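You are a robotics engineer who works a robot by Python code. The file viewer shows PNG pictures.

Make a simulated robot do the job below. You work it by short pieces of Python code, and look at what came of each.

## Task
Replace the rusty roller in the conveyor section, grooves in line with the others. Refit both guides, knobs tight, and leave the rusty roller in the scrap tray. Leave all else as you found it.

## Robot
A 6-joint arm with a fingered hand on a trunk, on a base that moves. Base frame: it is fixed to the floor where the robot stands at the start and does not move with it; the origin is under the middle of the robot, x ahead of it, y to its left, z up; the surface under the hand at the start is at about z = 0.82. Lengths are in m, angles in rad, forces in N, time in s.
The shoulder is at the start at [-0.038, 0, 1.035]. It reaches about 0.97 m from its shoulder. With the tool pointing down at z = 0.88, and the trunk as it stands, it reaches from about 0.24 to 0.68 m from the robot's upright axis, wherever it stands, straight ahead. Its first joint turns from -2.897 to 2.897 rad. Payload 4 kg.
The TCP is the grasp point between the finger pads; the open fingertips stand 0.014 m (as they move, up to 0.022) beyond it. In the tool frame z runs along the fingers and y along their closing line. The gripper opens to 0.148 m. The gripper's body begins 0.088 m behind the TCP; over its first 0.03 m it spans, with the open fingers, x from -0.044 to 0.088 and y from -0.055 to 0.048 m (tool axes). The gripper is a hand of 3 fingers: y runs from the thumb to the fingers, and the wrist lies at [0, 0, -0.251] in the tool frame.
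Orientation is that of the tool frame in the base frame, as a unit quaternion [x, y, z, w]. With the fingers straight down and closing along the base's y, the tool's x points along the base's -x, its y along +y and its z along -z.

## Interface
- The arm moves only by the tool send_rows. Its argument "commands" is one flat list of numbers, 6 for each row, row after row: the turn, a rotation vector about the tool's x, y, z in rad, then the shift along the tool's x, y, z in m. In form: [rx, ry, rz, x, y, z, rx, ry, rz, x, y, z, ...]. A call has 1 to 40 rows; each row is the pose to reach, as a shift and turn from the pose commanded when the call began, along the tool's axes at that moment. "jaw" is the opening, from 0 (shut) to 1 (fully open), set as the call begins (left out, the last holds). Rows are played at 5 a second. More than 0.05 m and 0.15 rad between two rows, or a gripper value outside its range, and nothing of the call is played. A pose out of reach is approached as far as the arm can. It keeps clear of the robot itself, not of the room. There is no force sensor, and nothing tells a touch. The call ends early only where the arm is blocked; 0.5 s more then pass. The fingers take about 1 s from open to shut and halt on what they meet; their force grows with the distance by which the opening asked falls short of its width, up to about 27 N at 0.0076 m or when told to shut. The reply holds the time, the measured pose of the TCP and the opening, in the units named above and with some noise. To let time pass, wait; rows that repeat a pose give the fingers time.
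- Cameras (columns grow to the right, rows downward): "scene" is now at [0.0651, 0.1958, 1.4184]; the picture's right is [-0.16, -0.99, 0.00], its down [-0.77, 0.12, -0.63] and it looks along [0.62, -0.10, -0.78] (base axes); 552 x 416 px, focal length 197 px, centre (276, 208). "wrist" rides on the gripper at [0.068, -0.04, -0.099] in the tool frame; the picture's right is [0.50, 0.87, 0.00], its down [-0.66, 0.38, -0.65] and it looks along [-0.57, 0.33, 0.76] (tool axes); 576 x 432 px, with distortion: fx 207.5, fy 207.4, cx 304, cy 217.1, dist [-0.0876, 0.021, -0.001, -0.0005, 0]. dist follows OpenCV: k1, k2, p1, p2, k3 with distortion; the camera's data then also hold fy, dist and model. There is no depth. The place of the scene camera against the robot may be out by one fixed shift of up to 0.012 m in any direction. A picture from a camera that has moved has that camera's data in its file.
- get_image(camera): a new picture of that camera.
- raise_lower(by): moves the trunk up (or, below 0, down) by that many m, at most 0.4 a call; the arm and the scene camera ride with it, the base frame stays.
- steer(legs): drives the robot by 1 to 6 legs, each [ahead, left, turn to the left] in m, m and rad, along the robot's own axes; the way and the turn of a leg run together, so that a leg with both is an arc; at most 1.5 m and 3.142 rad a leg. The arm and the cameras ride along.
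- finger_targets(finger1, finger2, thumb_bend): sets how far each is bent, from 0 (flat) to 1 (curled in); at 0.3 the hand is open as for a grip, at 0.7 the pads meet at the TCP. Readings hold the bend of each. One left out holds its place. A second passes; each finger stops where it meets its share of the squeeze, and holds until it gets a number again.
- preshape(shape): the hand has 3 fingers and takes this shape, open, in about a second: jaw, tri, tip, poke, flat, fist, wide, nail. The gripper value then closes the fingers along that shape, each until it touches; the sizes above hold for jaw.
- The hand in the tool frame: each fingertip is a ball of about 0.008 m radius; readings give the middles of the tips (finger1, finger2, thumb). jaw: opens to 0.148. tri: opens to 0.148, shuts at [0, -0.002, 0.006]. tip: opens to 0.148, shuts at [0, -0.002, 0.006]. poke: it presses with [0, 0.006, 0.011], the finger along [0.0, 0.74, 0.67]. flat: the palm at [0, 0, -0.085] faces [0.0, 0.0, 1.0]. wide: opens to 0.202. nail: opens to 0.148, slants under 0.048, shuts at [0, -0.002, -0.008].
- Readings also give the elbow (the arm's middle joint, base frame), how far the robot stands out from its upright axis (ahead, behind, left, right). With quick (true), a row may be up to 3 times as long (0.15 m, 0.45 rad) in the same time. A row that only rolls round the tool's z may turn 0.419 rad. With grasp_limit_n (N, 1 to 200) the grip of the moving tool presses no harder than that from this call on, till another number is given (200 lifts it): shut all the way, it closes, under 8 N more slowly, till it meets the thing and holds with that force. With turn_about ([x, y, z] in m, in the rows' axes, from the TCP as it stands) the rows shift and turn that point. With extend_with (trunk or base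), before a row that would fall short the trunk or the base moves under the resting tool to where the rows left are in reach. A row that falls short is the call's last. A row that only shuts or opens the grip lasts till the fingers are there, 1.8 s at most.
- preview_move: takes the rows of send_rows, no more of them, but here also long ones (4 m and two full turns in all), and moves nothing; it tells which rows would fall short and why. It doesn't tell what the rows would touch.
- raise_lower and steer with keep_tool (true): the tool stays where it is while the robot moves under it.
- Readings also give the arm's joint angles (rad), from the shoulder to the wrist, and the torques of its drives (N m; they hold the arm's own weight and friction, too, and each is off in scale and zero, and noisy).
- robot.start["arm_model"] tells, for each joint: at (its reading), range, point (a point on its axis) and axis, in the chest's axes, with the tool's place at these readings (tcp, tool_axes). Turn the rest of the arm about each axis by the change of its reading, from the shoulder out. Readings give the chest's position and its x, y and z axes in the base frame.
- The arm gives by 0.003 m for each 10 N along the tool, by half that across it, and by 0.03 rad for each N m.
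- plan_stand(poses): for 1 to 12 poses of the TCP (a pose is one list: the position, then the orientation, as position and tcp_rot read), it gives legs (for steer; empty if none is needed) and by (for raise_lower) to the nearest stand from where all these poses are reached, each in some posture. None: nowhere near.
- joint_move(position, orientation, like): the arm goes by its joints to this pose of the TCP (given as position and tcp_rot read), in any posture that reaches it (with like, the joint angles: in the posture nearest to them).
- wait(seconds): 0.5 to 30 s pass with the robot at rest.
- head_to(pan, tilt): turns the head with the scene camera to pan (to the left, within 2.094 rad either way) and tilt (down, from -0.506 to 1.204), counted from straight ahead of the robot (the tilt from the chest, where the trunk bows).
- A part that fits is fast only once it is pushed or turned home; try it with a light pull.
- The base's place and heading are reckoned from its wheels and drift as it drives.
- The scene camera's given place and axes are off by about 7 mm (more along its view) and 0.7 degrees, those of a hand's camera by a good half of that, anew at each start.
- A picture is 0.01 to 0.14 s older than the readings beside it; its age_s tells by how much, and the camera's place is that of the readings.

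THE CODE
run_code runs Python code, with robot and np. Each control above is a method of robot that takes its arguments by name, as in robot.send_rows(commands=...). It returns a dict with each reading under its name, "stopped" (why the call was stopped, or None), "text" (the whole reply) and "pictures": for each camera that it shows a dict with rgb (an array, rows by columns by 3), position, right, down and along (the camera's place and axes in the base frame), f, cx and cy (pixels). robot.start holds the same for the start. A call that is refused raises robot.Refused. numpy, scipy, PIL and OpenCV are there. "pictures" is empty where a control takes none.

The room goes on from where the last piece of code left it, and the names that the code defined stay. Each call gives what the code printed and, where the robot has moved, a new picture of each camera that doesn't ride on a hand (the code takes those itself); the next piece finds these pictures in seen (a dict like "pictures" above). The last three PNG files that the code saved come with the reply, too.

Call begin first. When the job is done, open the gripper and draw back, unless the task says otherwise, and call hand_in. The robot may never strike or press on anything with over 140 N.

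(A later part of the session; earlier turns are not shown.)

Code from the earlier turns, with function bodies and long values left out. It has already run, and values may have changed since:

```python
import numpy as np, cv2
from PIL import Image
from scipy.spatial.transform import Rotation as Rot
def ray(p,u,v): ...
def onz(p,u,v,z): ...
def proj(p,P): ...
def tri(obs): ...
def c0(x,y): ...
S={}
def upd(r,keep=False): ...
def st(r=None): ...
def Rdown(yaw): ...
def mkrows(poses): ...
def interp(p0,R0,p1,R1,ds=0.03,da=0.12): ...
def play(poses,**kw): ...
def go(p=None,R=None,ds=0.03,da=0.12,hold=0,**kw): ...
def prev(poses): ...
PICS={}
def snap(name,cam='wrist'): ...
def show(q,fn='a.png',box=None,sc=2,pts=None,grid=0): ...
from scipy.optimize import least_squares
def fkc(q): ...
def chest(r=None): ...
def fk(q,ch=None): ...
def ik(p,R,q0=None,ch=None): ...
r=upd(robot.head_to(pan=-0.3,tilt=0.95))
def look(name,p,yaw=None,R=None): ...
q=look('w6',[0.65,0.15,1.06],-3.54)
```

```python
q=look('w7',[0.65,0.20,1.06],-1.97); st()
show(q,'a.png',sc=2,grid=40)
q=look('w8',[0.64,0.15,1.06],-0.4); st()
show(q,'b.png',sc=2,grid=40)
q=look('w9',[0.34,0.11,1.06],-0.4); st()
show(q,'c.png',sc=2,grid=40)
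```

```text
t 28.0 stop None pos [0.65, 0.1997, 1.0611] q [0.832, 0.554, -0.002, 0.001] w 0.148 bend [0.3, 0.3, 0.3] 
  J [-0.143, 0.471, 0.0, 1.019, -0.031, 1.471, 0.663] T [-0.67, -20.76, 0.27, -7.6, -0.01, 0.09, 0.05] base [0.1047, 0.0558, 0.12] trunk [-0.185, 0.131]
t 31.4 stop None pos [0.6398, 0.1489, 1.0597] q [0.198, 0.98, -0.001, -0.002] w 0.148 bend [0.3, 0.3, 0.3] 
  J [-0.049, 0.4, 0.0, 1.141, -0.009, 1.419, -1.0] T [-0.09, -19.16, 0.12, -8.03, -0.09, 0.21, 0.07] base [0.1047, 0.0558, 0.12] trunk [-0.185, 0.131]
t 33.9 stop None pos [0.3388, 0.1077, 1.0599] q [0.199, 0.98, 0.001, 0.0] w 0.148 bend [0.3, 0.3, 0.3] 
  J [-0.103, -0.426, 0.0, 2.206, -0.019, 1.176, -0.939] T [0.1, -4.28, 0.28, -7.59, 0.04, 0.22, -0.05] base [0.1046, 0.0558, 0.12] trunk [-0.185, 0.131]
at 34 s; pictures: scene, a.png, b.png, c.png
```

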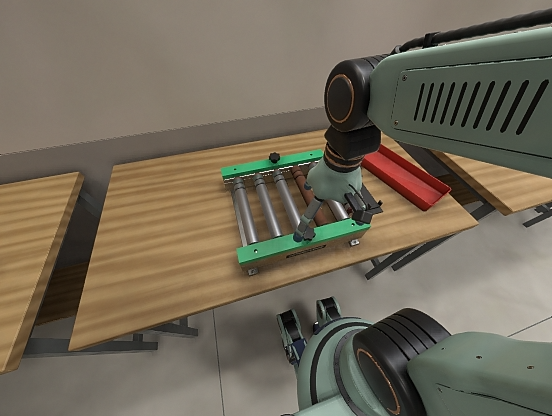

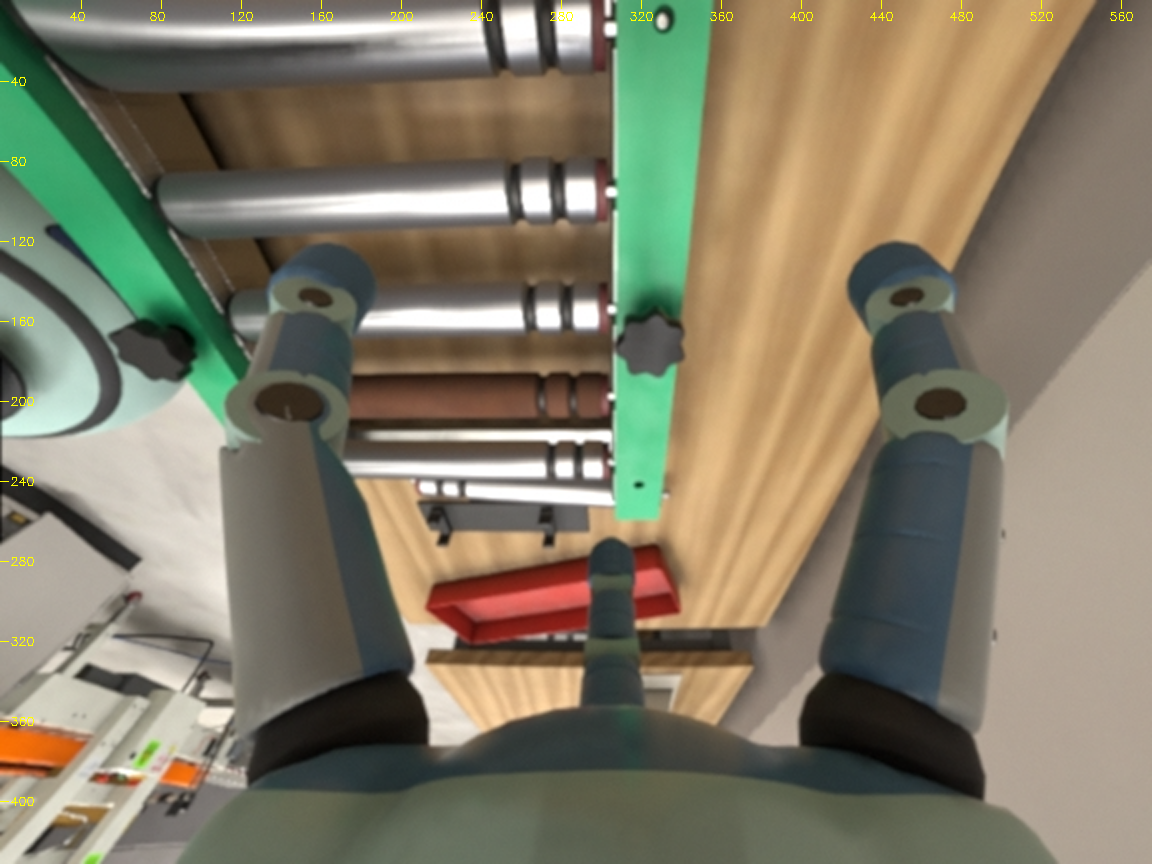

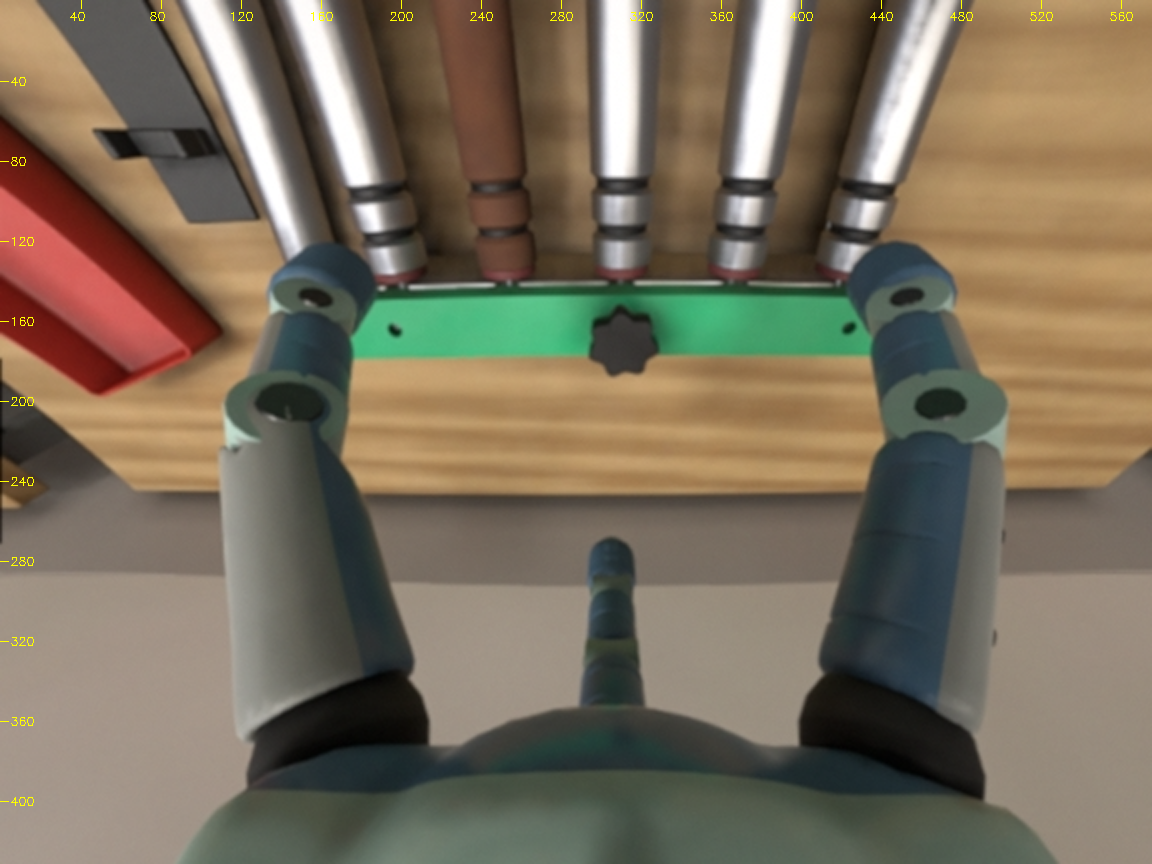

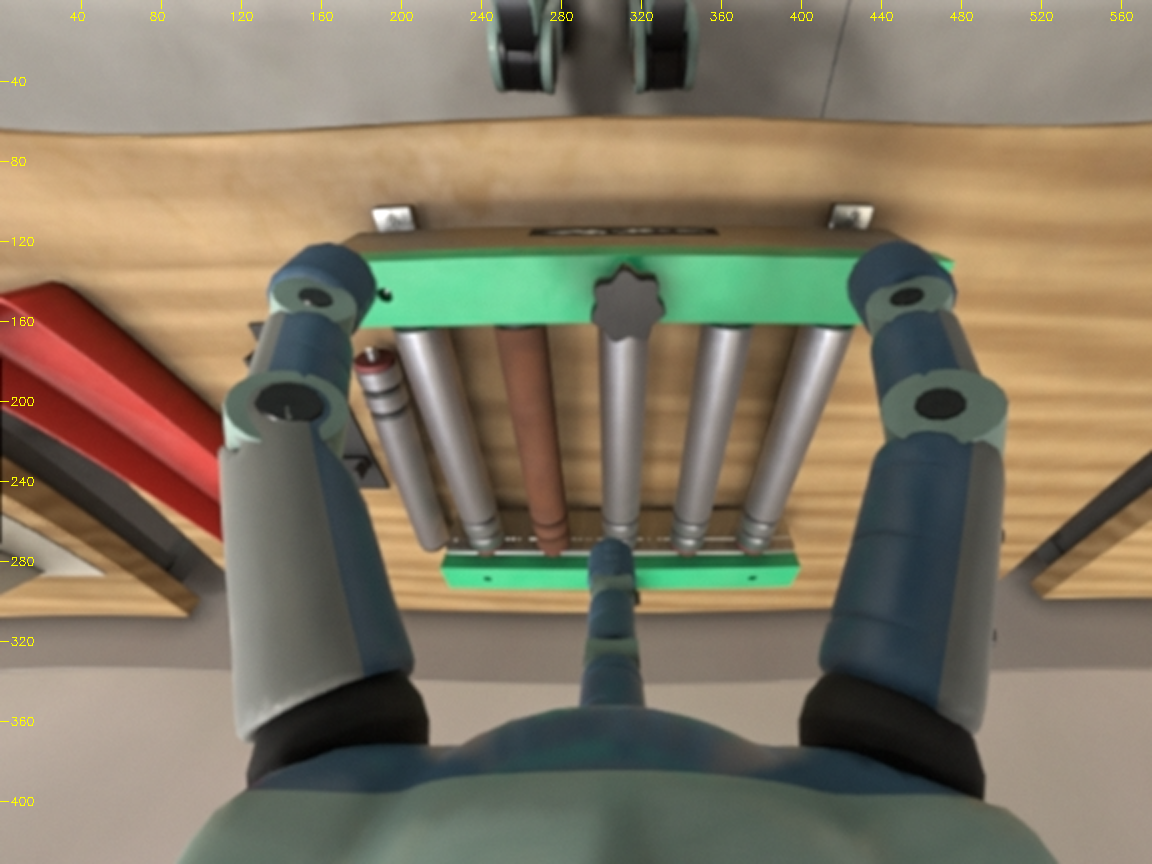

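```python
def camR(q): return np.stack([q['right'],q['down'],q['along']],1)
for n in ['w%d'%i for i in range(1,10)]:
    q=PICS[n]; p,R=q['tcp']
    print(n,R.inv().apply(q['position']-p),(R.inv()*Rot.from_matrix(camR(q))).as_rotvec(),q['age_s'])
raw={'w1':dict(NR=(879,85),NL=(1139,360),FR=(573,491),FL=(808,577)),
'w2':dict(FR=(460,478),FL=(803,479)),
'w3':dict(NR=(435,390),FR=(769,526),FL=(1104,259),KN=(498,196)),
'w4':dict(NL=(386,34),NR=(643,443),FR=(1076,275),KN=(544,308)),
'w5':dict(NL=(408,392),NR=(785,392),KN=(594,413)),
'w6':dict(FL=(332,216),FR=(862,212),NL=(463,553),NR=(745,553),KF=(593,217)),
'w7':dict(FL=(664,18),FR=(639,485),KF=(651,346)),
'w8':dict(FR=(395,330),FL=(849,328),KF=(623,343)),
'w9':dict(NR=(385,295),FR=(488,579),FL=(752,578),KN=(629,304))}
def holec(q,u,v,rad=8):
    im=q['rgb'].astype(float); g=im[...,1]-0.5*(im[...,0]+im[...,2])
    x0,y0=int(round(u)),int(round(v))
    ys,xs=np.mgrid[max(0,y0-rad):min(431,y0+rad)+1,max(0,x0-rad):min(575,x0+rad)+1]
    d=np.hypot(xs-u,ys-v); G=g[ys,xs]
    bg=np.median(G[(d>rad-2)&(d<=rad)])
    wt=np.clip((bg-G)/bg-0.25,0,0.5)*(d<rad-0.5)
    return (wt*xs).sum()/wt.sum(),(wt*ys).sum()/wt.sum()
OBS=[]
for n,d in raw.items():
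    for k,(X,Y) in d.items():
        u,v=(X+.5)/2-.5,(Y+.5)/2-.5
        if k[0]!='K':
            dist=np.linalg.norm(onz(PICS[n],u,v,0.92)-PICS[n]['position'])
            rad=int(np.clip(round(0.009*207/dist),4,9))
            if not(n=='w9' and k=='NR'):
                u2,v2=holec(PICS[n],u,v,rad); print(n,k,round(u2-u,2),round(v2-v,2),end=' | '); u,v=u2,v2
        OBS.append((n,k,u,v))
def corr(q,x):
    R=camR(q); R2=R@Rot.from_rotvec(x[3:6]).as_matrix()
    o=dict(q); o['position']=q['position']+R@x[:3]; o['right'],o['down'],o['along']=R2.T
    return o
def BA(OBS,x0=None):
    keys=sorted({o[1] for o in OBS})
    P0=np.array([tri([(PICS[n],u,v) for n,kk,u,v in OBS if kk==k])[0] for k in keys])
    def f(x):
        P=x[6:].reshape(-1,3); out=[]
        C={n:corr(PICS[n],x[:6]) for n in {o[0] for o in OBS}}
        for n,k,u,v in OBS: out+=list((proj(C[n],P[keys.index(k)])[0]-(u,v))/(1.5 if k[0]=='K' else 0.7))
        return np.r_[out,x[:3]/0.004,x[3:6]/0.008]
    s=least_squares(f,np.r_[np.zeros(6),P0.ravel()])
    cov=np.linalg.inv(s.jac.T@s.jac); sd=np.sqrt(np.diag(cov))
    print('\ncam',s.x[:6],sd[:6],'rms',np.sqrt(np.mean(s.fun[:-6]**2)))
    PP={k:s.x[6+3*i:9+3*i] for i,k in enumerate(keys)}
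    for i,k in enumerate(keys): print(k,PP[k],sd[6+3*i:9+3*i])
    return s.x[:6],PP,s
XC,PP,s=BA(OBS)
print(np.round(s.fun[:-6].reshape(-1,2),1).T)
```

```text
w1 [ 0.0698 -0.0399 -0.0997] [-0.6427 -0.3725  1.0022] 0.028
w2 [ 0.0691 -0.0393 -0.1002] [-0.6489 -0.372   0.998 ] 0.025
w3 [ 0.067  -0.0397 -0.1005] [-0.6447 -0.3681  0.9998] 0.022
w4 [ 0.0693 -0.04   -0.0982] [-0.647  -0.3736  0.9989] 0.036
w5 [ 0.0668 -0.0376 -0.0998] [-0.6477 -0.37    0.9978] 0.049
w6 [ 0.0676 -0.0372 -0.0998] [-0.6429 -0.3712  1.0024] 0.03
w7 [ 0.0677 -0.0401 -0.0987] [-0.6471 -0.3721  1.005 ] 0.042
w8 [ 0.0691 -0.0415 -0.1004] [-0.6454 -0.3731  1.0026] 0.022
w9 [ 0.0691 -0.0405 -0.0994] [-0.6408 -0.3698  0.9997] 0.052
w1 NR -0.14 0.31 | w1 NL 0.11 0.47 | w1 FR -0.08 0.16 | code10:22: RuntimeWarning: invalid value encountered in scalar divide
  return (wt*xs).sum()/wt.sum(),(wt*ys).sum()/wt.sum()
w1 FL nan nan | w2 FR -0.0 -0.35 | w2 FL -0.31 -0.5 | w3 NR 0.16 -0.19 | w3 FR nan nan | w3 FL 0.08 0.34 | w4 NL 0.23 0.57 | w4 NR -0.14 -0.39 | w4 FR -0.42 0.19 | w5 NL -0.02 0.37 | w5 NR -0.29 -0.04 | w6 FL 0.37 0.21 | w6 FR -0.5 0.37 | w6 NL nan nan | w6 NR nan nan | w7 FL -0.27 0.45 | w7 FR -0.35 -0.53 | w8 FR -0.11 -0.37 | w8 FL -0.31 -0.33 | w9 FR nan nan | w9 FL nan nan | Traceback (most recent call last):
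  File "code10", line 51, in <module>
    XC,PP,s=BA(OBS)
            ~~^^^^^
  File "code10", line 45, in BA
    s=least_squares(f,np.r_[np.zeros(6),P0.ravel()])
ValueError: Initial guess is outside of provided bounds
at 34 s; pictures: none, as the robot has not moved
```

```python
O2=[]
for n,k,u,v in OBS:
    if np.isnan(u): X,Y=raw[n][k]; u,v=(X+.5)/2-.5,(Y+.5)/2-.5
    O2.append((n,k,u,v))
OBS=O2
XC,PP,s=BA(OBS)
print(np.round(s.fun[:-6].reshape(-1,2),1).T)
for n in ['w%d'%i for i in range(1,10)]:
    q=PICS[n]; p,R=q['cmd']
    print(n,R.inv().apply(q['position']-p),(R.inv()*Rot.from_matrix(camR(q))).as_rotvec(),q['tcp'][0]-p)
for a,b in [('NR','NL'),('FR','FL'),('NR','FR'),('NL','FL'),('KN','KF')]:
    d=PP[b]-PP[a]; print(a,b,np.linalg.norm(d),np.arctan2(d[1],d[0]),(PP[a]+PP[b])/2)
```

```text
cam [-0.0006  0.0007  0.0008  0.0097 -0.0057  0.0026] [0.0008 0.0027 0.0031 0.0024 0.0021 0.0018] rms 0.5284460889403698
FL [0.6586 0.308  0.9117] [0.0006 0.0006 0.0041]
FR [0.6958 0.0111 0.911 ] [0.0006 0.0006 0.0041]
KF [0.6775 0.1595 0.9351] [0.001  0.001  0.0048]
KN [0.3514 0.1187 0.9353] [0.0009 0.001  0.0047]
NL [0.3341 0.2664 0.9124] [0.0009 0.0008 0.0042]
NR [ 0.3711 -0.0304  0.9104] [0.0005 0.0005 0.0041]
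[[ 0.5 -0.5  0.7  0.2 -1.  -0.5  0.  -0.1 -0.7 -0.3 -0.5  0.9  0.7 -0.2 -0.1  0.2 -0.1 -1.3  0.5  0.  -0.3  0.3 -0.7 -0.4 -0.3  1.5  0.5  0.3  1.
   0.   0.1 -0.2]
 [-0.5  0.4  0.   0.1 -1.  -0.1  0.1 -0.6 -0.4 -0.3  0.3  1.2  0.6  0.3  0.  -0.3 -0.6 -0.6 -0.3  0.1 -0.8 -0.1  0.6  0.7 -0.1 -0.1  0.4  0.2 -0.
  -0.1  0.3  0.4]]
w1 [ 0.0703 -0.0407 -0.0991] [-0.6451 -0.3702  0.9987] [-0.0006 -0.0004 -0.0005]
w2 [ 0.069  -0.0379 -0.0993] [-0.6428 -0.3766  0.9944] [ 0.0005  0.0006 -0.0011]
w3 [ 0.0685 -0.0396 -0.0996] [-0.6489 -0.3751  1.001 ] [-0.0001  0.0006 -0.0004]
w4 [ 0.067  -0.0397 -0.0985] [-0.6466 -0.3688  0.998 ] [-0.001  -0.0016  0.0001]
w5 [ 0.0679 -0.0378 -0.0995] [-0.6456 -0.3749  0.9983] [ 0.001   0.0004 -0.0002]
w6 [ 0.0687 -0.0363 -0.1005] [-0.6459 -0.3737  0.9999] [ 0.0003 -0.0013  0.001 ]
w7 [ 0.0677 -0.0402 -0.0995] [-0.6494 -0.3751  1.0004] [ 0.     -0.0003  0.0011]
w8 [ 0.0685 -0.0424 -0.1005] [-0.6413 -0.3709  1.0017] [-0.0002 -0.0011 -0.0003]
w9 [ 0.0693 -0.0432 -0.0992] [-0.6423 -0.3687  1.0009] [-0.0012 -0.0023 -0.0001]
NR NL 0.299031100183559 1.6946870738647135 [0.3526 0.118  0.9114]
FR FL 0.2992133969667798 1.6954434820369406 [0.6772 0.1596 0.9113]
NR FR 0.32736393666829705 0.12718992350276384 [ 0.5334 -0.0096  0.9107]
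NL FL 0.3271385292590749 0.1277662345831193 [0.4964 0.2872 0.912 ]
KN KF 0.3286398893459156 0.12437900373836654 [0.5144 0.1391 0.9352]
at 34 s; pictures: none, as the robot has not moved
```

```python
TH=0.1255
U=np.array([np.cos(TH),np.sin(TH),0]);V=np.array([-np.sin(TH),np.cos(TH),0]);Z=np.array([0,0,1.])
C0=np.array([0.5148,0.1389,0])
def W(u,v,z): return C0+u*U+v*V+z*Z
def uvz(P): P=np.array(P)-C0; return np.stack([P@U,P@V,P@Z],-1)
def Rtilt(yaw,t):  # t>0: camera looks more level
    return Rdown(yaw)*Rot.from_rotvec(np.array([-0.5,-0.866,0])*t)
print(Rtilt(-1.97,0.8).apply([0,0,1]))
for p,R in [(W(-0.10,0.03,1.04),Rtilt(-1.97,0.0)),(W(-0.10,0.03,1.04),Rtilt(-1.97,0.8)),(W(-0.164,0.04,0.99),Rtilt(-1.97,0.8)),(W(0,0,1.10),Rtilt(-0.4,-0.6)),(W(-0.12,0,1.02),Rtilt(-0.4,-0.3)),(W(0.06,0,1.0),Rtilt(-0.4,0.7))]:
    print(ik(p,R))
```

```text
[ 0.089  -0.7118 -0.6967]
(array([-0.2014, -0.1823,  0.    ,  2.0306, -0.041 ,  1.112 ,  0.7384]), np.float64(3.16063458259665e-10))
(array([-0.6484,  0.1053,  0.    ,  1.9466, -0.7076,  1.5466,  1.438 ]), np.float64(1.6423868018265868e-10))
(array([-0.7586,  0.0964,  0.    ,  2.1546, -0.6611,  1.4504,  1.6357]), np.float64(7.1269178050334504e-09))
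(array([-0.0605,  0.4324,  0.    ,  1.0946,  0.0269,  2.0071, -0.9805]), np.float64(0.00510910656099561))
(array([-0.0887, -0.0274,  0.    ,  1.9371,  0.0103,  1.3462, -0.9621]), np.float64(1.6496563367063985e-09))
(array([-0.1012, -0.064 ,  0.    ,  2.2117, -0.6122,  0.1355, -0.3755]), np.float64(3.3891504184519088e-15))
at 34 s; pictures: none, as the robot has not moved
```

```python
q=look('w10',W(-0.12,0,1.06),R=Rtilt(-0.4,-0.45)); st()
show(q,'a.png',sc=2,grid=40)
go(W(-0.10,0.03,1.06),Rtilt(-1.97,0.0),da=0.14)
go(W(-0.13,0.03,1.06),Rtilt(-1.97,0.8))
q=look('w11',W(-0.164,0.035,0.985),R=Rtilt(-1.97,0.8)); st()
show(q,'b.png',sc=2,grid=40)
```

```text
t 35.6 stop None pos [0.3934, 0.1228, 1.0599] q [0.194, 0.955, -0.071, -0.21] w 0.148 bend [0.3, 0.3, 0.3] 
  J [-0.08, 0.026, 0.0, 1.784, 0.019, 1.595, -0.97] T [-0.17, -12.04, 0.15, -6.67, 0.0, 0.51, -0.02] base [0.1047, 0.0558, 0.12] trunk [-0.185, 0.131]
t 41.9 stop None pos [0.3466, 0.1524, 0.9848] q [0.768, 0.507, -0.175, 0.35] w 0.148 bend [0.3, 0.3, 0.3] 
  J [-0.747, 0.093, 0.0, 2.176, -0.67, 1.435, 1.642] T [-0.95, -11.35, 0.26, -5.78, -0.25, 0.71, -0.04] base [0.1047, 0.0558, 0.12] trunk [-0.185, 0.131]
at 42 s; pictures: scene, a.png, b.png
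```

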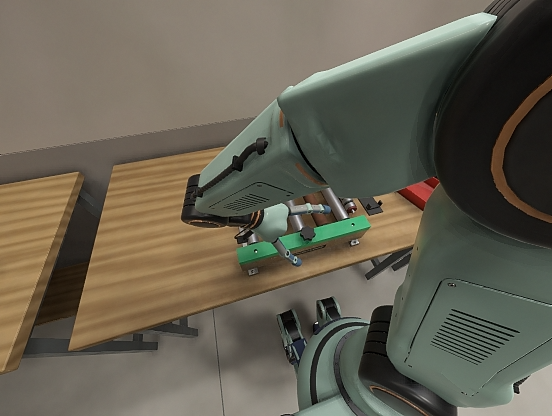

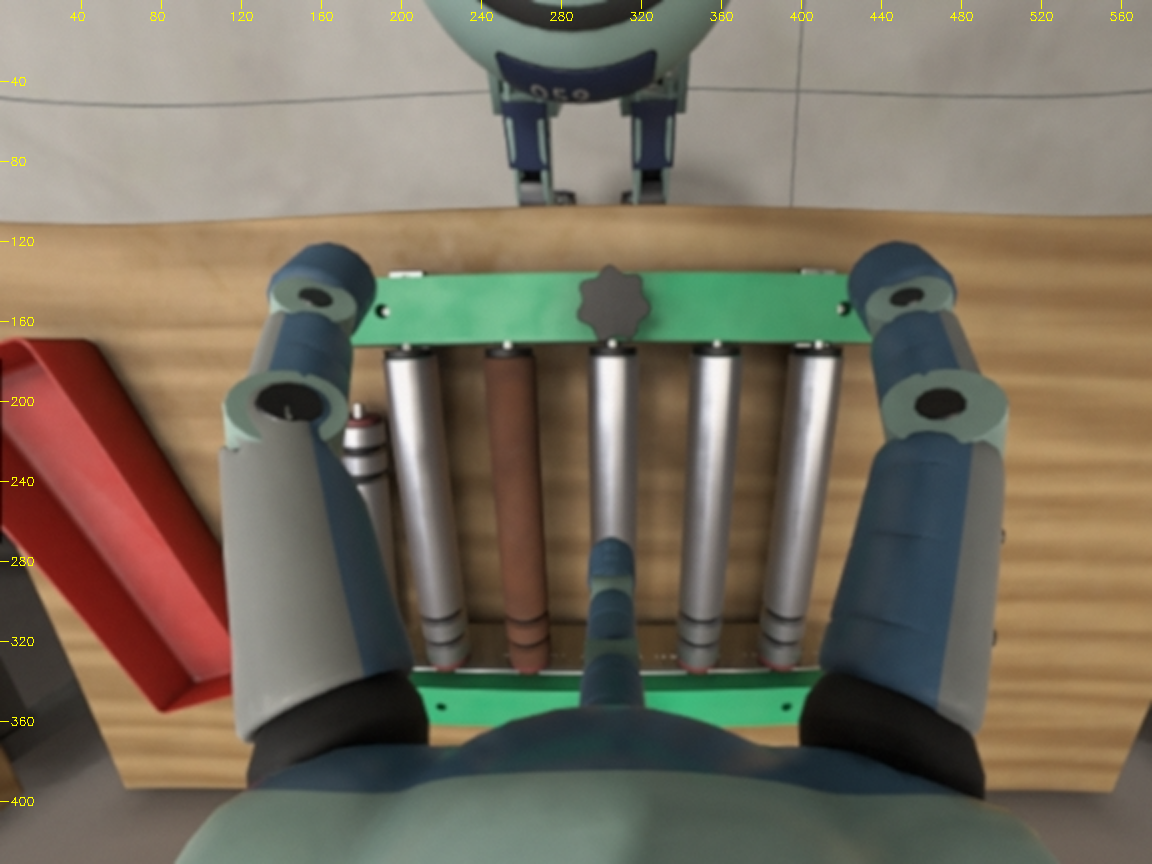

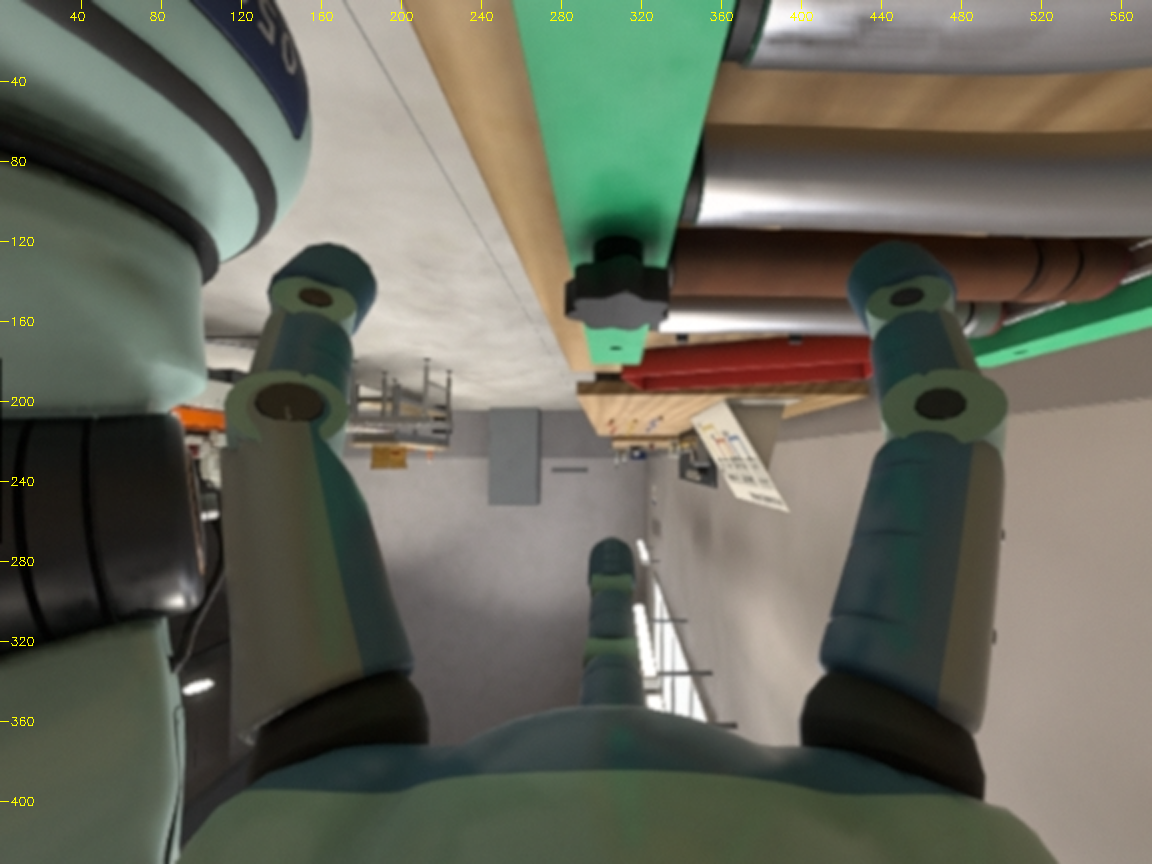

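```python
def add(n,k,X,Y,sc=2,ref=0):
    u,v=(X+.5)/sc-.5,(Y+.5)/sc-.5
    if ref:
        u2,v2=holec(PICS[n],u,v,ref)
        if not np.isnan(u2): u,v=u2,v2
    OBS.append((n,k,u,v))
add('w10','NR',382,311);add('w10','NL',844,309);add('w10','FR',441,707);add('w10','FL',786,707);add('w10','KN',614,305)
add('w11','NR',616,348);add('w11','FR',1021,352);add('w11','KN',617,310)
XC,PP,s=BA(OBS)
for k in PP: print(k,uvz(PP[k]))
def cq(n): return corr(PICS[n],XC)
def circ(c,r,n=24,ax=(U,V)): return np.array([c+r*(np.cos(a)*ax[0]+np.sin(a)*ax[1]) for a in np.arange(n)*2*np.pi/n])
kn=PP['KN']
show(cq('w11'),'a.png',box=(260,100,360,190),sc=10,grid=10,pts=np.vstack([circ(kn,0.021),circ(kn-0.012*Z,0.021),circ(np.r_[kn[:2],PP['NR'][2]],0.01)]))
show(cq('w11'),'b.png',box=(260,100,360,190),sc=10,grid=10)
go(W(-0.13,0.03,1.06)); go(W(-0.10,0.03,1.06),Rtilt(-1.97,0.0))
```

```text
cam [-0.0006  0.0005  0.0011  0.0096 -0.0054  0.0017] [0.0007 0.0009 0.0008 0.002  0.0019 0.0015] rms 0.5073655517508305
FL [0.6584 0.308  0.9114] [0.0005 0.0005 0.0013]
FR [0.6959 0.0114 0.9107] [0.0005 0.0005 0.0011]
KF [0.6774 0.1595 0.9351] [0.001  0.001  0.0028]
KN [0.3518 0.1189 0.9367] [0.0007 0.0008 0.0013]
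NL [0.3338 0.2662 0.9119] [0.0008 0.0007 0.0016]
NR [ 0.3712 -0.0304  0.9102] [0.0004 0.0005 0.0011]
FL [0.1636 0.1498 0.9114]
FR [ 0.1637 -0.1492  0.9107]
KF [0.1639 0.0001 0.9351]
KN [-0.1643  0.0005  0.9367]
NL [-0.1636  0.149   0.9119]
NR [-0.1636 -0.15    0.9102]
at 45 s; pictures: scene, a.png, b.png
```

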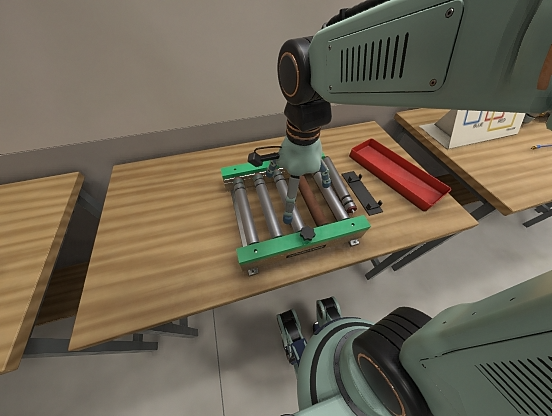

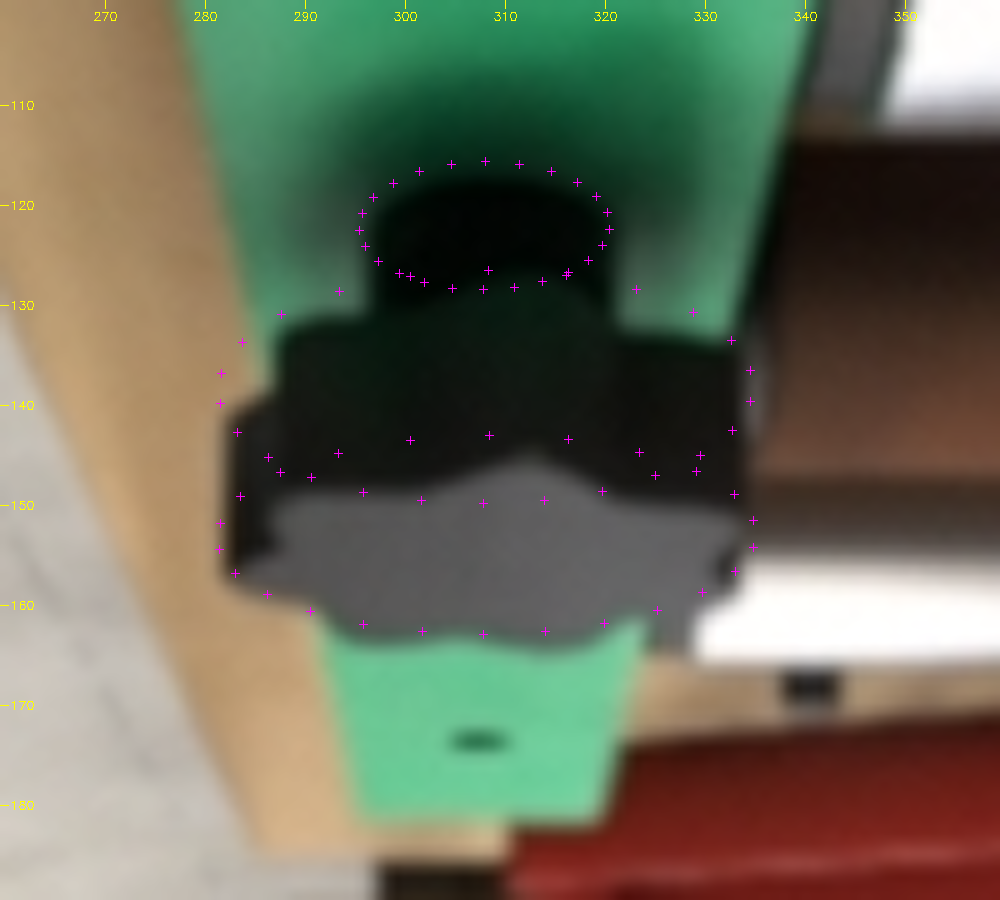

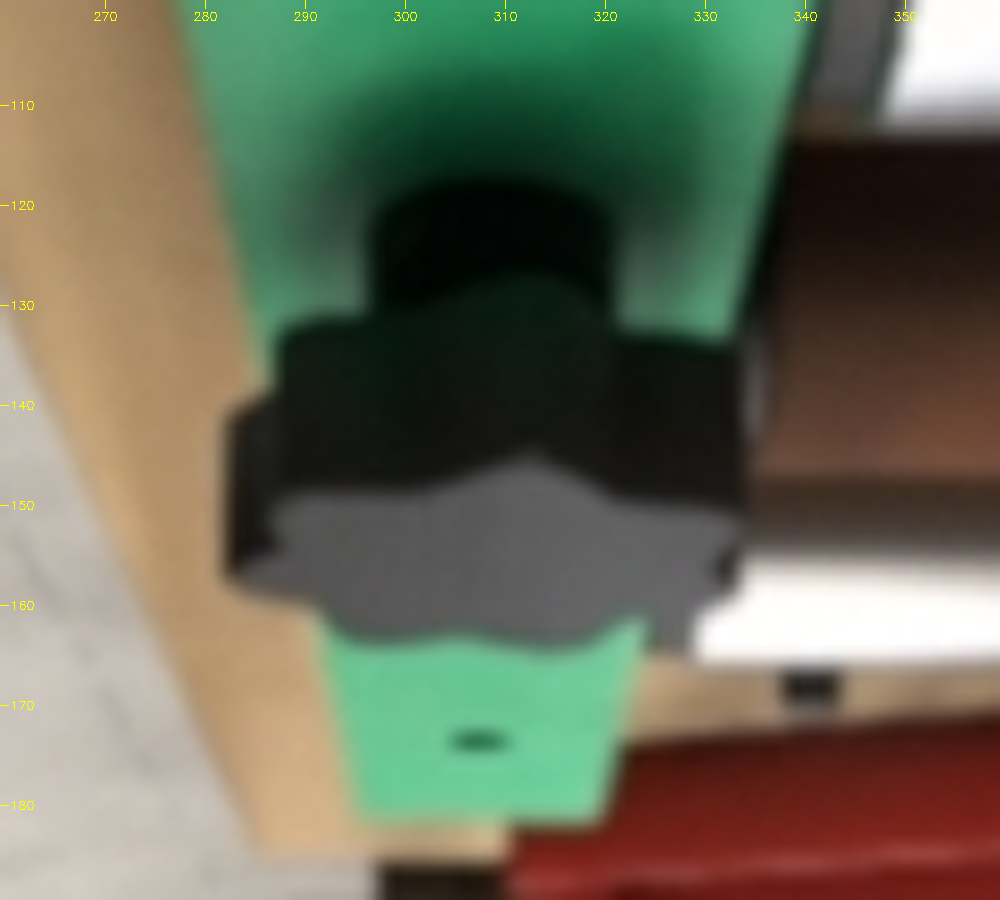

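```python
def px(X,Y,sc=2,box=(0,0)): return box[0]+(X+.5)/sc-.5,box[1]+(Y+.5)/sc-.5
def ortho(q,z,ur,vr,res=0.0005,fn='a.png',tick=0.02,pts=None):
    # picture up = +u, picture left = +v
    us=np.arange(ur[1],ur[0],-res); vs=np.arange(vr[1],vr[0],-res)
    P=C0+us[:,None,None]*U+vs[None,:,None]*V+z*Z
    uv=proj(q,P.reshape(-1,3)).reshape(len(us),len(vs),2).astype(np.float32)
    o=cv2.remap(q['rgb'],uv[...,0],uv[...,1],cv2.INTER_CUBIC).copy()
    for a in np.arange(np.ceil(ur[0]/tick)*tick,ur[1],tick):
        Y=int(round((ur[1]-a)/res)); cv2.line(o,(0,Y),(8,Y),(255,255,0),1); cv2.putText(o,'%d'%round(a*1000),(10,Y+4),0,0.35,(255,255,0),1)
    for a in np.arange(np.ceil(vr[0]/tick)*tick,vr[1],tick):
        X=int(round((vr[1]-a)/res)); cv2.line(o,(X,0),(X,8),(255,255,0),1); cv2.putText(o,'%d'%round(a*1000),(X-12,20),0,0.35,(255,255,0),1)
    if pts is not None:
        for a,b in pts: cv2.drawMarker(o,(int(round((vr[1]-b)/res)),int(round((ur[1]-a)/res))),(255,0,255),cv2.MARKER_CROSS,9,1)
    if fn: Image.fromarray(o).save(fn)
    return o
def T(*a):
    P,e=tri([(cq(n),*px(X,Y)) for n,X,Y in a]); return np.round(uvz(P),4),e
for X,Y in [(233,182),(959,177),(268,257)]: print('far guide',uvz(onz(cq('w6'),*px(X,Y),0.911)))
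for X,Y in [(397,424),(447,444)]: print('near guide',uvz(onz(cq('w3'),*px(X,Y),0.911)))
print('guide bottom corner',T(('w2',404,447),('w1',535,442),('w3',721,531)))
print('rusty near shaft',T(('w10',508,345),('w1',909,206),('w3',510,304)))
print('rusty far shaft',T(('w7',611,397),('w8',508,283)))
print('r5 near shaft',T(('w10',405,347),('w1',822,127),('w3',482,372)))
print('new near tip',T(('w10',357,405),('w1',657,139),('w2',300,123),('w9',371,350)))
print('new far tip',T(('w6',975,124),('w7',668,495)))
print('cradle corner',T(('w1',591,51),('w2',216,91),('w3',483,450),('w4',728,451)))
print('cradle corner',T(('w1',476,330),('w8',259,219),('w9',389,487)))
print('cradle corner',T(('w1',411,301),('w8',189,222),('w6',1003,267)))
print('table corner',T(('w1',85,413),('w8',134,489),('w7',766,626)))
ortho(cq('w10'),0.885,(-0.22,0.22),(-0.3,0.22),fn='a.png')
ortho(cq('w1'),0.837,(-0.15,0.3),(-0.55,-0.1),fn='b.png')
```

```text
far guide [0.1827 0.199  0.911 ]
far guide [ 0.1832 -0.1972  0.911 ]
far guide [0.1423 0.1999 0.911 ]
near guide [-0.1825 -0.1973  0.911 ]
near guide [-0.1416 -0.1982  0.911 ]
guide bottom corner (array([ 0.1452, -0.1979,  0.8928]), [0.0017, 0.002, 0.0016])
rusty near shaft (array([-0.1401, -0.0742,  0.8849]), [0.0004, 0.0015, 0.0011])
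rusty far shaft (array([ 0.142 , -0.075 ,  0.8852]), [0.0024, 0.0024])
r5 near shaft (array([-0.1402, -0.1487,  0.8762]), [0.0047, 0.0028, 0.005])
new near tip (array([-0.0886, -0.2209,  0.8391]), [0.0011, 0.0008, 0.0013, 0.0011])
new far tip (array([ 0.2057, -0.246 ,  0.839 ]), [0.0009, 0.0009])
cradle corner (array([-0.1071, -0.2804,  0.8213]), [0.0013, 0.0008, 0.0016, 0.001])
cradle corner (array([ 0.1088, -0.2807,  0.8222]), [0.0006, 0.001, 0.0008])
cradle corner (array([ 0.1091, -0.3383,  0.8236]), [0.0003, 0.0011, 0.0009])
table corner (array([ 0.431 , -0.6513,  0.8157]), [0.0016, 0.0028, 0.002])
at 45 s; pictures: a.png, b.png
```

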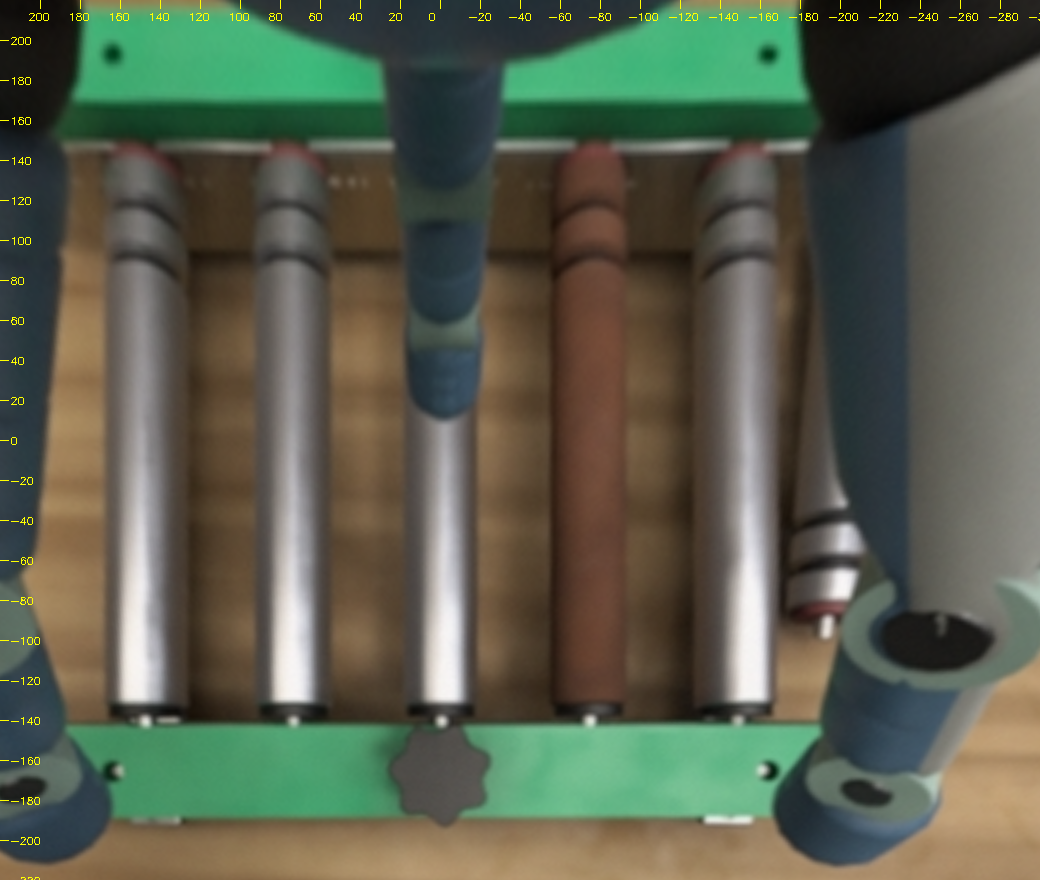

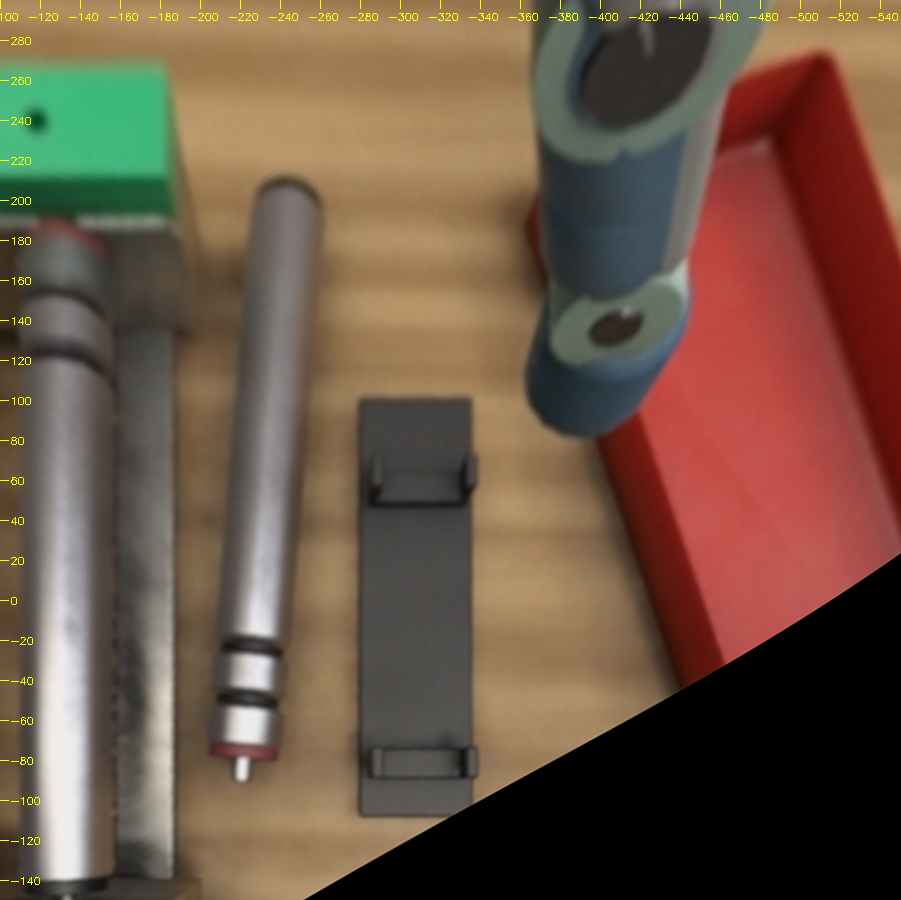

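```python
def jaw(j,n=1,**kw):
    r=robot.send_rows(commands=[0.]*6*n,jaw=float(j),**kw); upd(r,keep=not r['stopped']); return r
ims=[]
for shape in ['jaw','tri']:
    r=upd(robot.preshape(shape=shape),keep=True)
    for j in [0.7,0.5,0.4,0.3,0.2,0.1]:
        r=jaw(j); print(shape,j,r['grip_width'],r['bend'],r['fingertips'])
        if j==0.3: ims.append(snap('t')['rgb']); ims.append(cv2.resize(snap('t','scene')['rgb'][100:244,200:392],(576,432),interpolation=cv2.INTER_CUBIC))
Image.fromarray(np.vstack([np.hstack(ims[:2]),np.hstack(ims[2:])])).save('a.png')
```

```text
jaw 0.7 0.1017 [0.42, 0.42, 0.43] [[0.051, 0.0288, 0.0058], [-0.0512, 0.0286, 0.0058], [0.0, -0.0601, 0.0059]]
jaw 0.5 0.0724 [0.5, 0.51, 0.5] [[0.0383, 0.0214, 0.0065], [-0.0377, 0.0224, 0.0061], [0.0007, -0.0441, 0.0062]]
jaw 0.4 0.0555 [0.57, 0.57, 0.55] [[0.0277, 0.0176, 0.0044], [-0.0279, 0.0175, 0.0049], [0.0, -0.0338, 0.0045]]
jaw 0.3 0.044 [0.6, 0.6, 0.58] [[0.024, 0.0135, 0.0047], [-0.0238, 0.0142, 0.005], [0.0, -0.0273, 0.0054]]
jaw 0.2 0.0294 [0.63, 0.63, 0.62] [[0.0179, 0.01, 0.0054], [-0.0178, 0.0104, 0.0049], [-0.0002, -0.0224, 0.0053]]
jaw 0.1 0.0143 [0.67, 0.67, 0.66] [[0.012, 0.0063, 0.0062], [-0.0128, 0.0073, 0.0046], [-0.0005, -0.0148, 0.0058]]
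tri 0.7 0.1013 [0.42, 0.42, 0.43] [[0.0508, 0.0289, 0.0057], [-0.051, 0.0294, 0.0065], [0.0, -0.0601, 0.0064]]
tri 0.5 0.0736 [0.5, 0.5, 0.5] [[0.0388, 0.0223, 0.0068], [-0.0382, 0.0215, 0.0045], [-0.0008, -0.0449, 0.0054]]
tri 0.4 0.0587 [0.56, 0.56, 0.54] [[0.0304, 0.0176, 0.0047], [-0.0303, 0.0175, 0.0056], [0.0003, -0.036, 0.0053]]
tri 0.3 0.042 [0.59, 0.59, 0.58] [[0.0252, 0.014, 0.0068], [-0.0247, 0.0136, 0.0058], [-0.0001, -0.0296, 0.006]]
tri 0.2 0.0286 [0.63, 0.63, 0.62] [[0.0182, 0.011, 0.0061], [-0.018, 0.0105, 0.0067], [0.0, -0.0227, 0.006]]
tri 0.1 0.015 [0.67, 0.67, 0.66] [[0.0136, 0.007, 0.0053], [-0.0118, 0.0067, 0.0049], [0.0006, -0.0148, 0.0056]]
at 61 s; pictures: scene, a.png
```

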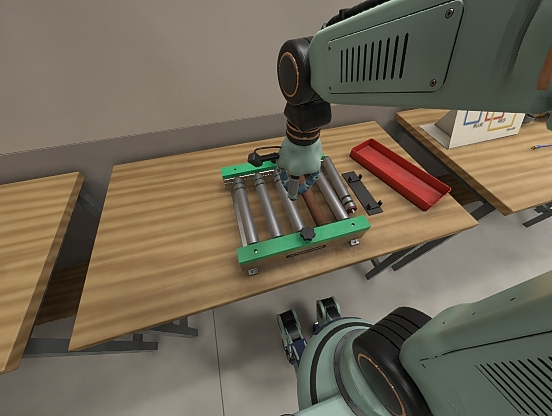

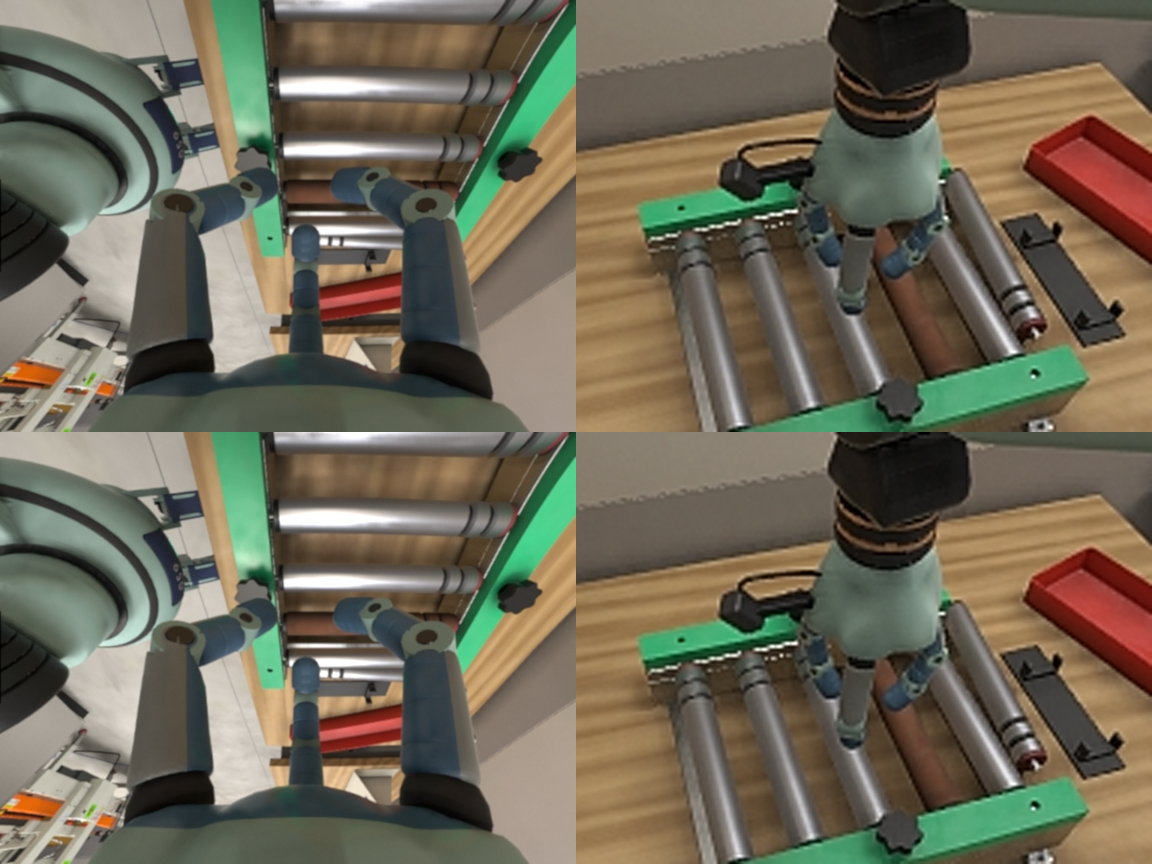

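```python
r=upd(robot.preshape(shape='tri'),keep=True)
jaw(0.5)
KN=W(-0.1638,0.0,0);KF=W(0.1638,0,0)
def yawof(R): x=R.apply([0,1,0]); return np.arctan2(x[1],x[0])-np.pi/2
S['yaw']=-1.97
def goyaw(p=None,yaw=None,da=0.3,ds=0.03,hold=0,**kw):
    # vertical tool; yaw unwrapped
    p=S['p'] if p is None else np.array(p,float); y0=S['yaw']; yaw=y0 if yaw is None else yaw
    y0=y0+((yawof(S['R'])-y0+np.pi)%(2*np.pi)-np.pi)
    d=np.linalg.norm(p-S['p'])
    if d>0.0005: da=min(da,0.14)
    n=int(max(1,np.ceil(d/ds),np.ceil(abs(yaw-y0)/da))); p0=S['p'].copy()
    poses=[(p0+(p-p0)*k/n,Rdown(y0+(yaw-y0)*k/n)) for k in range(1,n+1)]+[(p,Rdown(yaw))]*hold
    m=max(1,int(2.8/max(abs(yaw-y0)/n,1e-6))); r=None
    for i in range(0,len(poses),min(m,40)):
        r=play(poses[i:i+min(m,40)],**kw); kw.pop('jaw',None)
        S['yaw']=y0+(yaw-y0)*min(1,(i+min(m,40))/n)
        if r['stopped']: break
    return r
def pic(name):
    robot.wait(seconds=0.5)
    r=robot.get_image(camera='wrist'); q=r['pictures']['wrist']
    if 'position' in r: upd(r,keep=True)
    q['tcp']=(S['pm'].copy(),S['Rm']); q['cmd']=(S['p'].copy(),S['R']); PICS[name]=q
    return corr(q,XC)
goyaw(KN+1.0*Z,-3.54); goyaw(KN+0.965*Z); q=pic('k1'); st()
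show(q,'a.png',box=(200,100,410,280),sc=5,grid=20,pts=circ(KN+0.9375*Z,0.021))
```

```text
t 68.2 stop None pos [0.353, 0.1175, 0.9648] q [0.981, -0.195, -0.001, 0.0] w 0.0738 bend [0.5, 0.5, 0.5] 
  J [-0.12, -0.258, 0.0, 2.354, -0.028, 0.864, 2.224] T [-0.45, -6.89, -0.05, -6.26, -0.01, 0.01, 0.0] base [0.1047, 0.0558, 0.12] trunk [-0.185, 0.131]
at 69 s; pictures: scene, a.png
```

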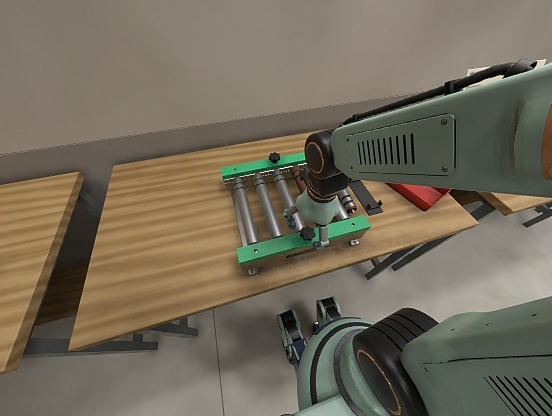

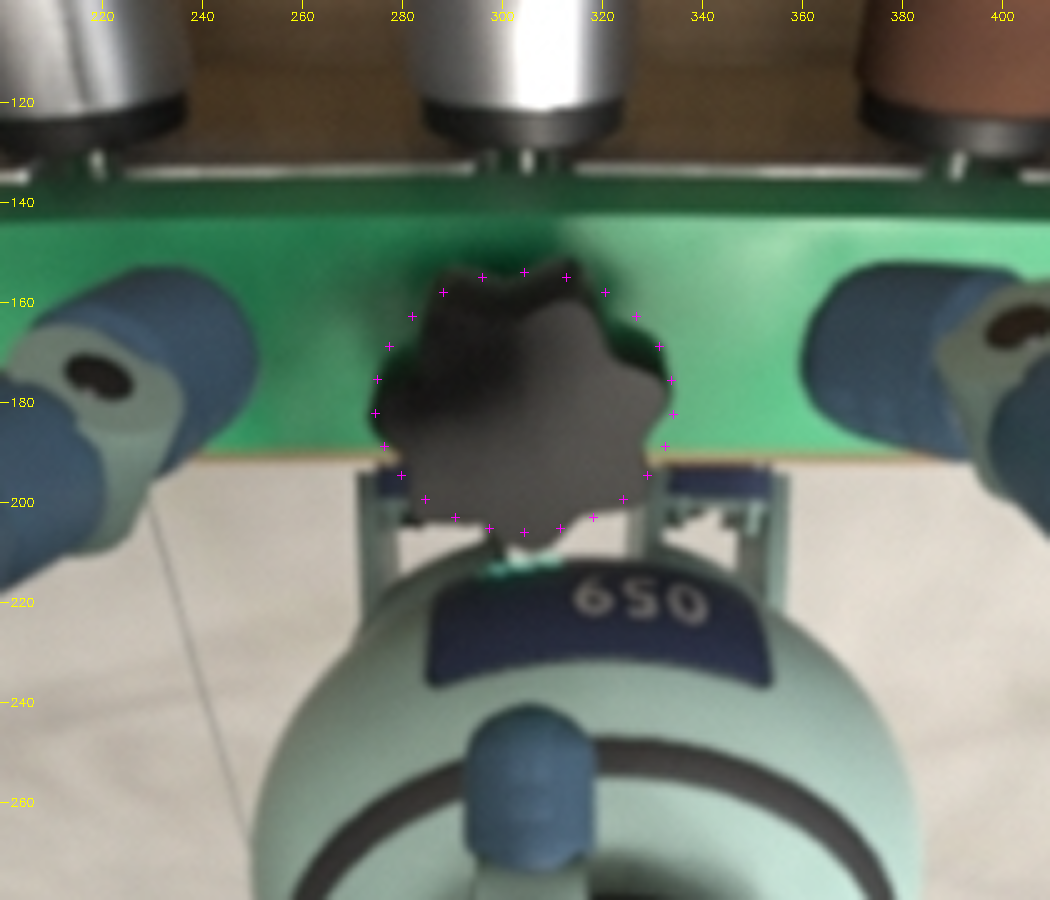

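```python
L=[]
for i in range(8):
    r=robot.get_image(camera='wrist'); q=r['pictures']['wrist']; L.append((q['position'],Rot.from_matrix(camR(q)).as_rotvec(),r.get('position'),r.get('time')))
for l in L: print(*l)
print(r['text'])
```

```text
[0.4287 0.1271 1.0649] [ 1.9045 -1.6725 -0.626 ] None None
[0.4287 0.1271 1.0649] [ 1.9045 -1.6725 -0.626 ] None None
[0.4287 0.1271 1.0649] [ 1.9045 -1.6725 -0.626 ] None None
[0.4287 0.1271 1.0649] [ 1.9045 -1.6725 -0.626 ] None None
[0.4287 0.1271 1.0649] [ 1.9045 -1.6725 -0.626 ] None None
[0.4287 0.1271 1.0649] [ 1.9045 -1.6725 -0.626 ] None None
[0.4287 0.1271 1.0649] [ 1.9045 -1.6725 -0.626 ] None None
[0.4287 0.1271 1.0649] [ 1.9045 -1.6725 -0.626 ] None None
taken
at 69 s; pictures: none, as the robot has not moved
```

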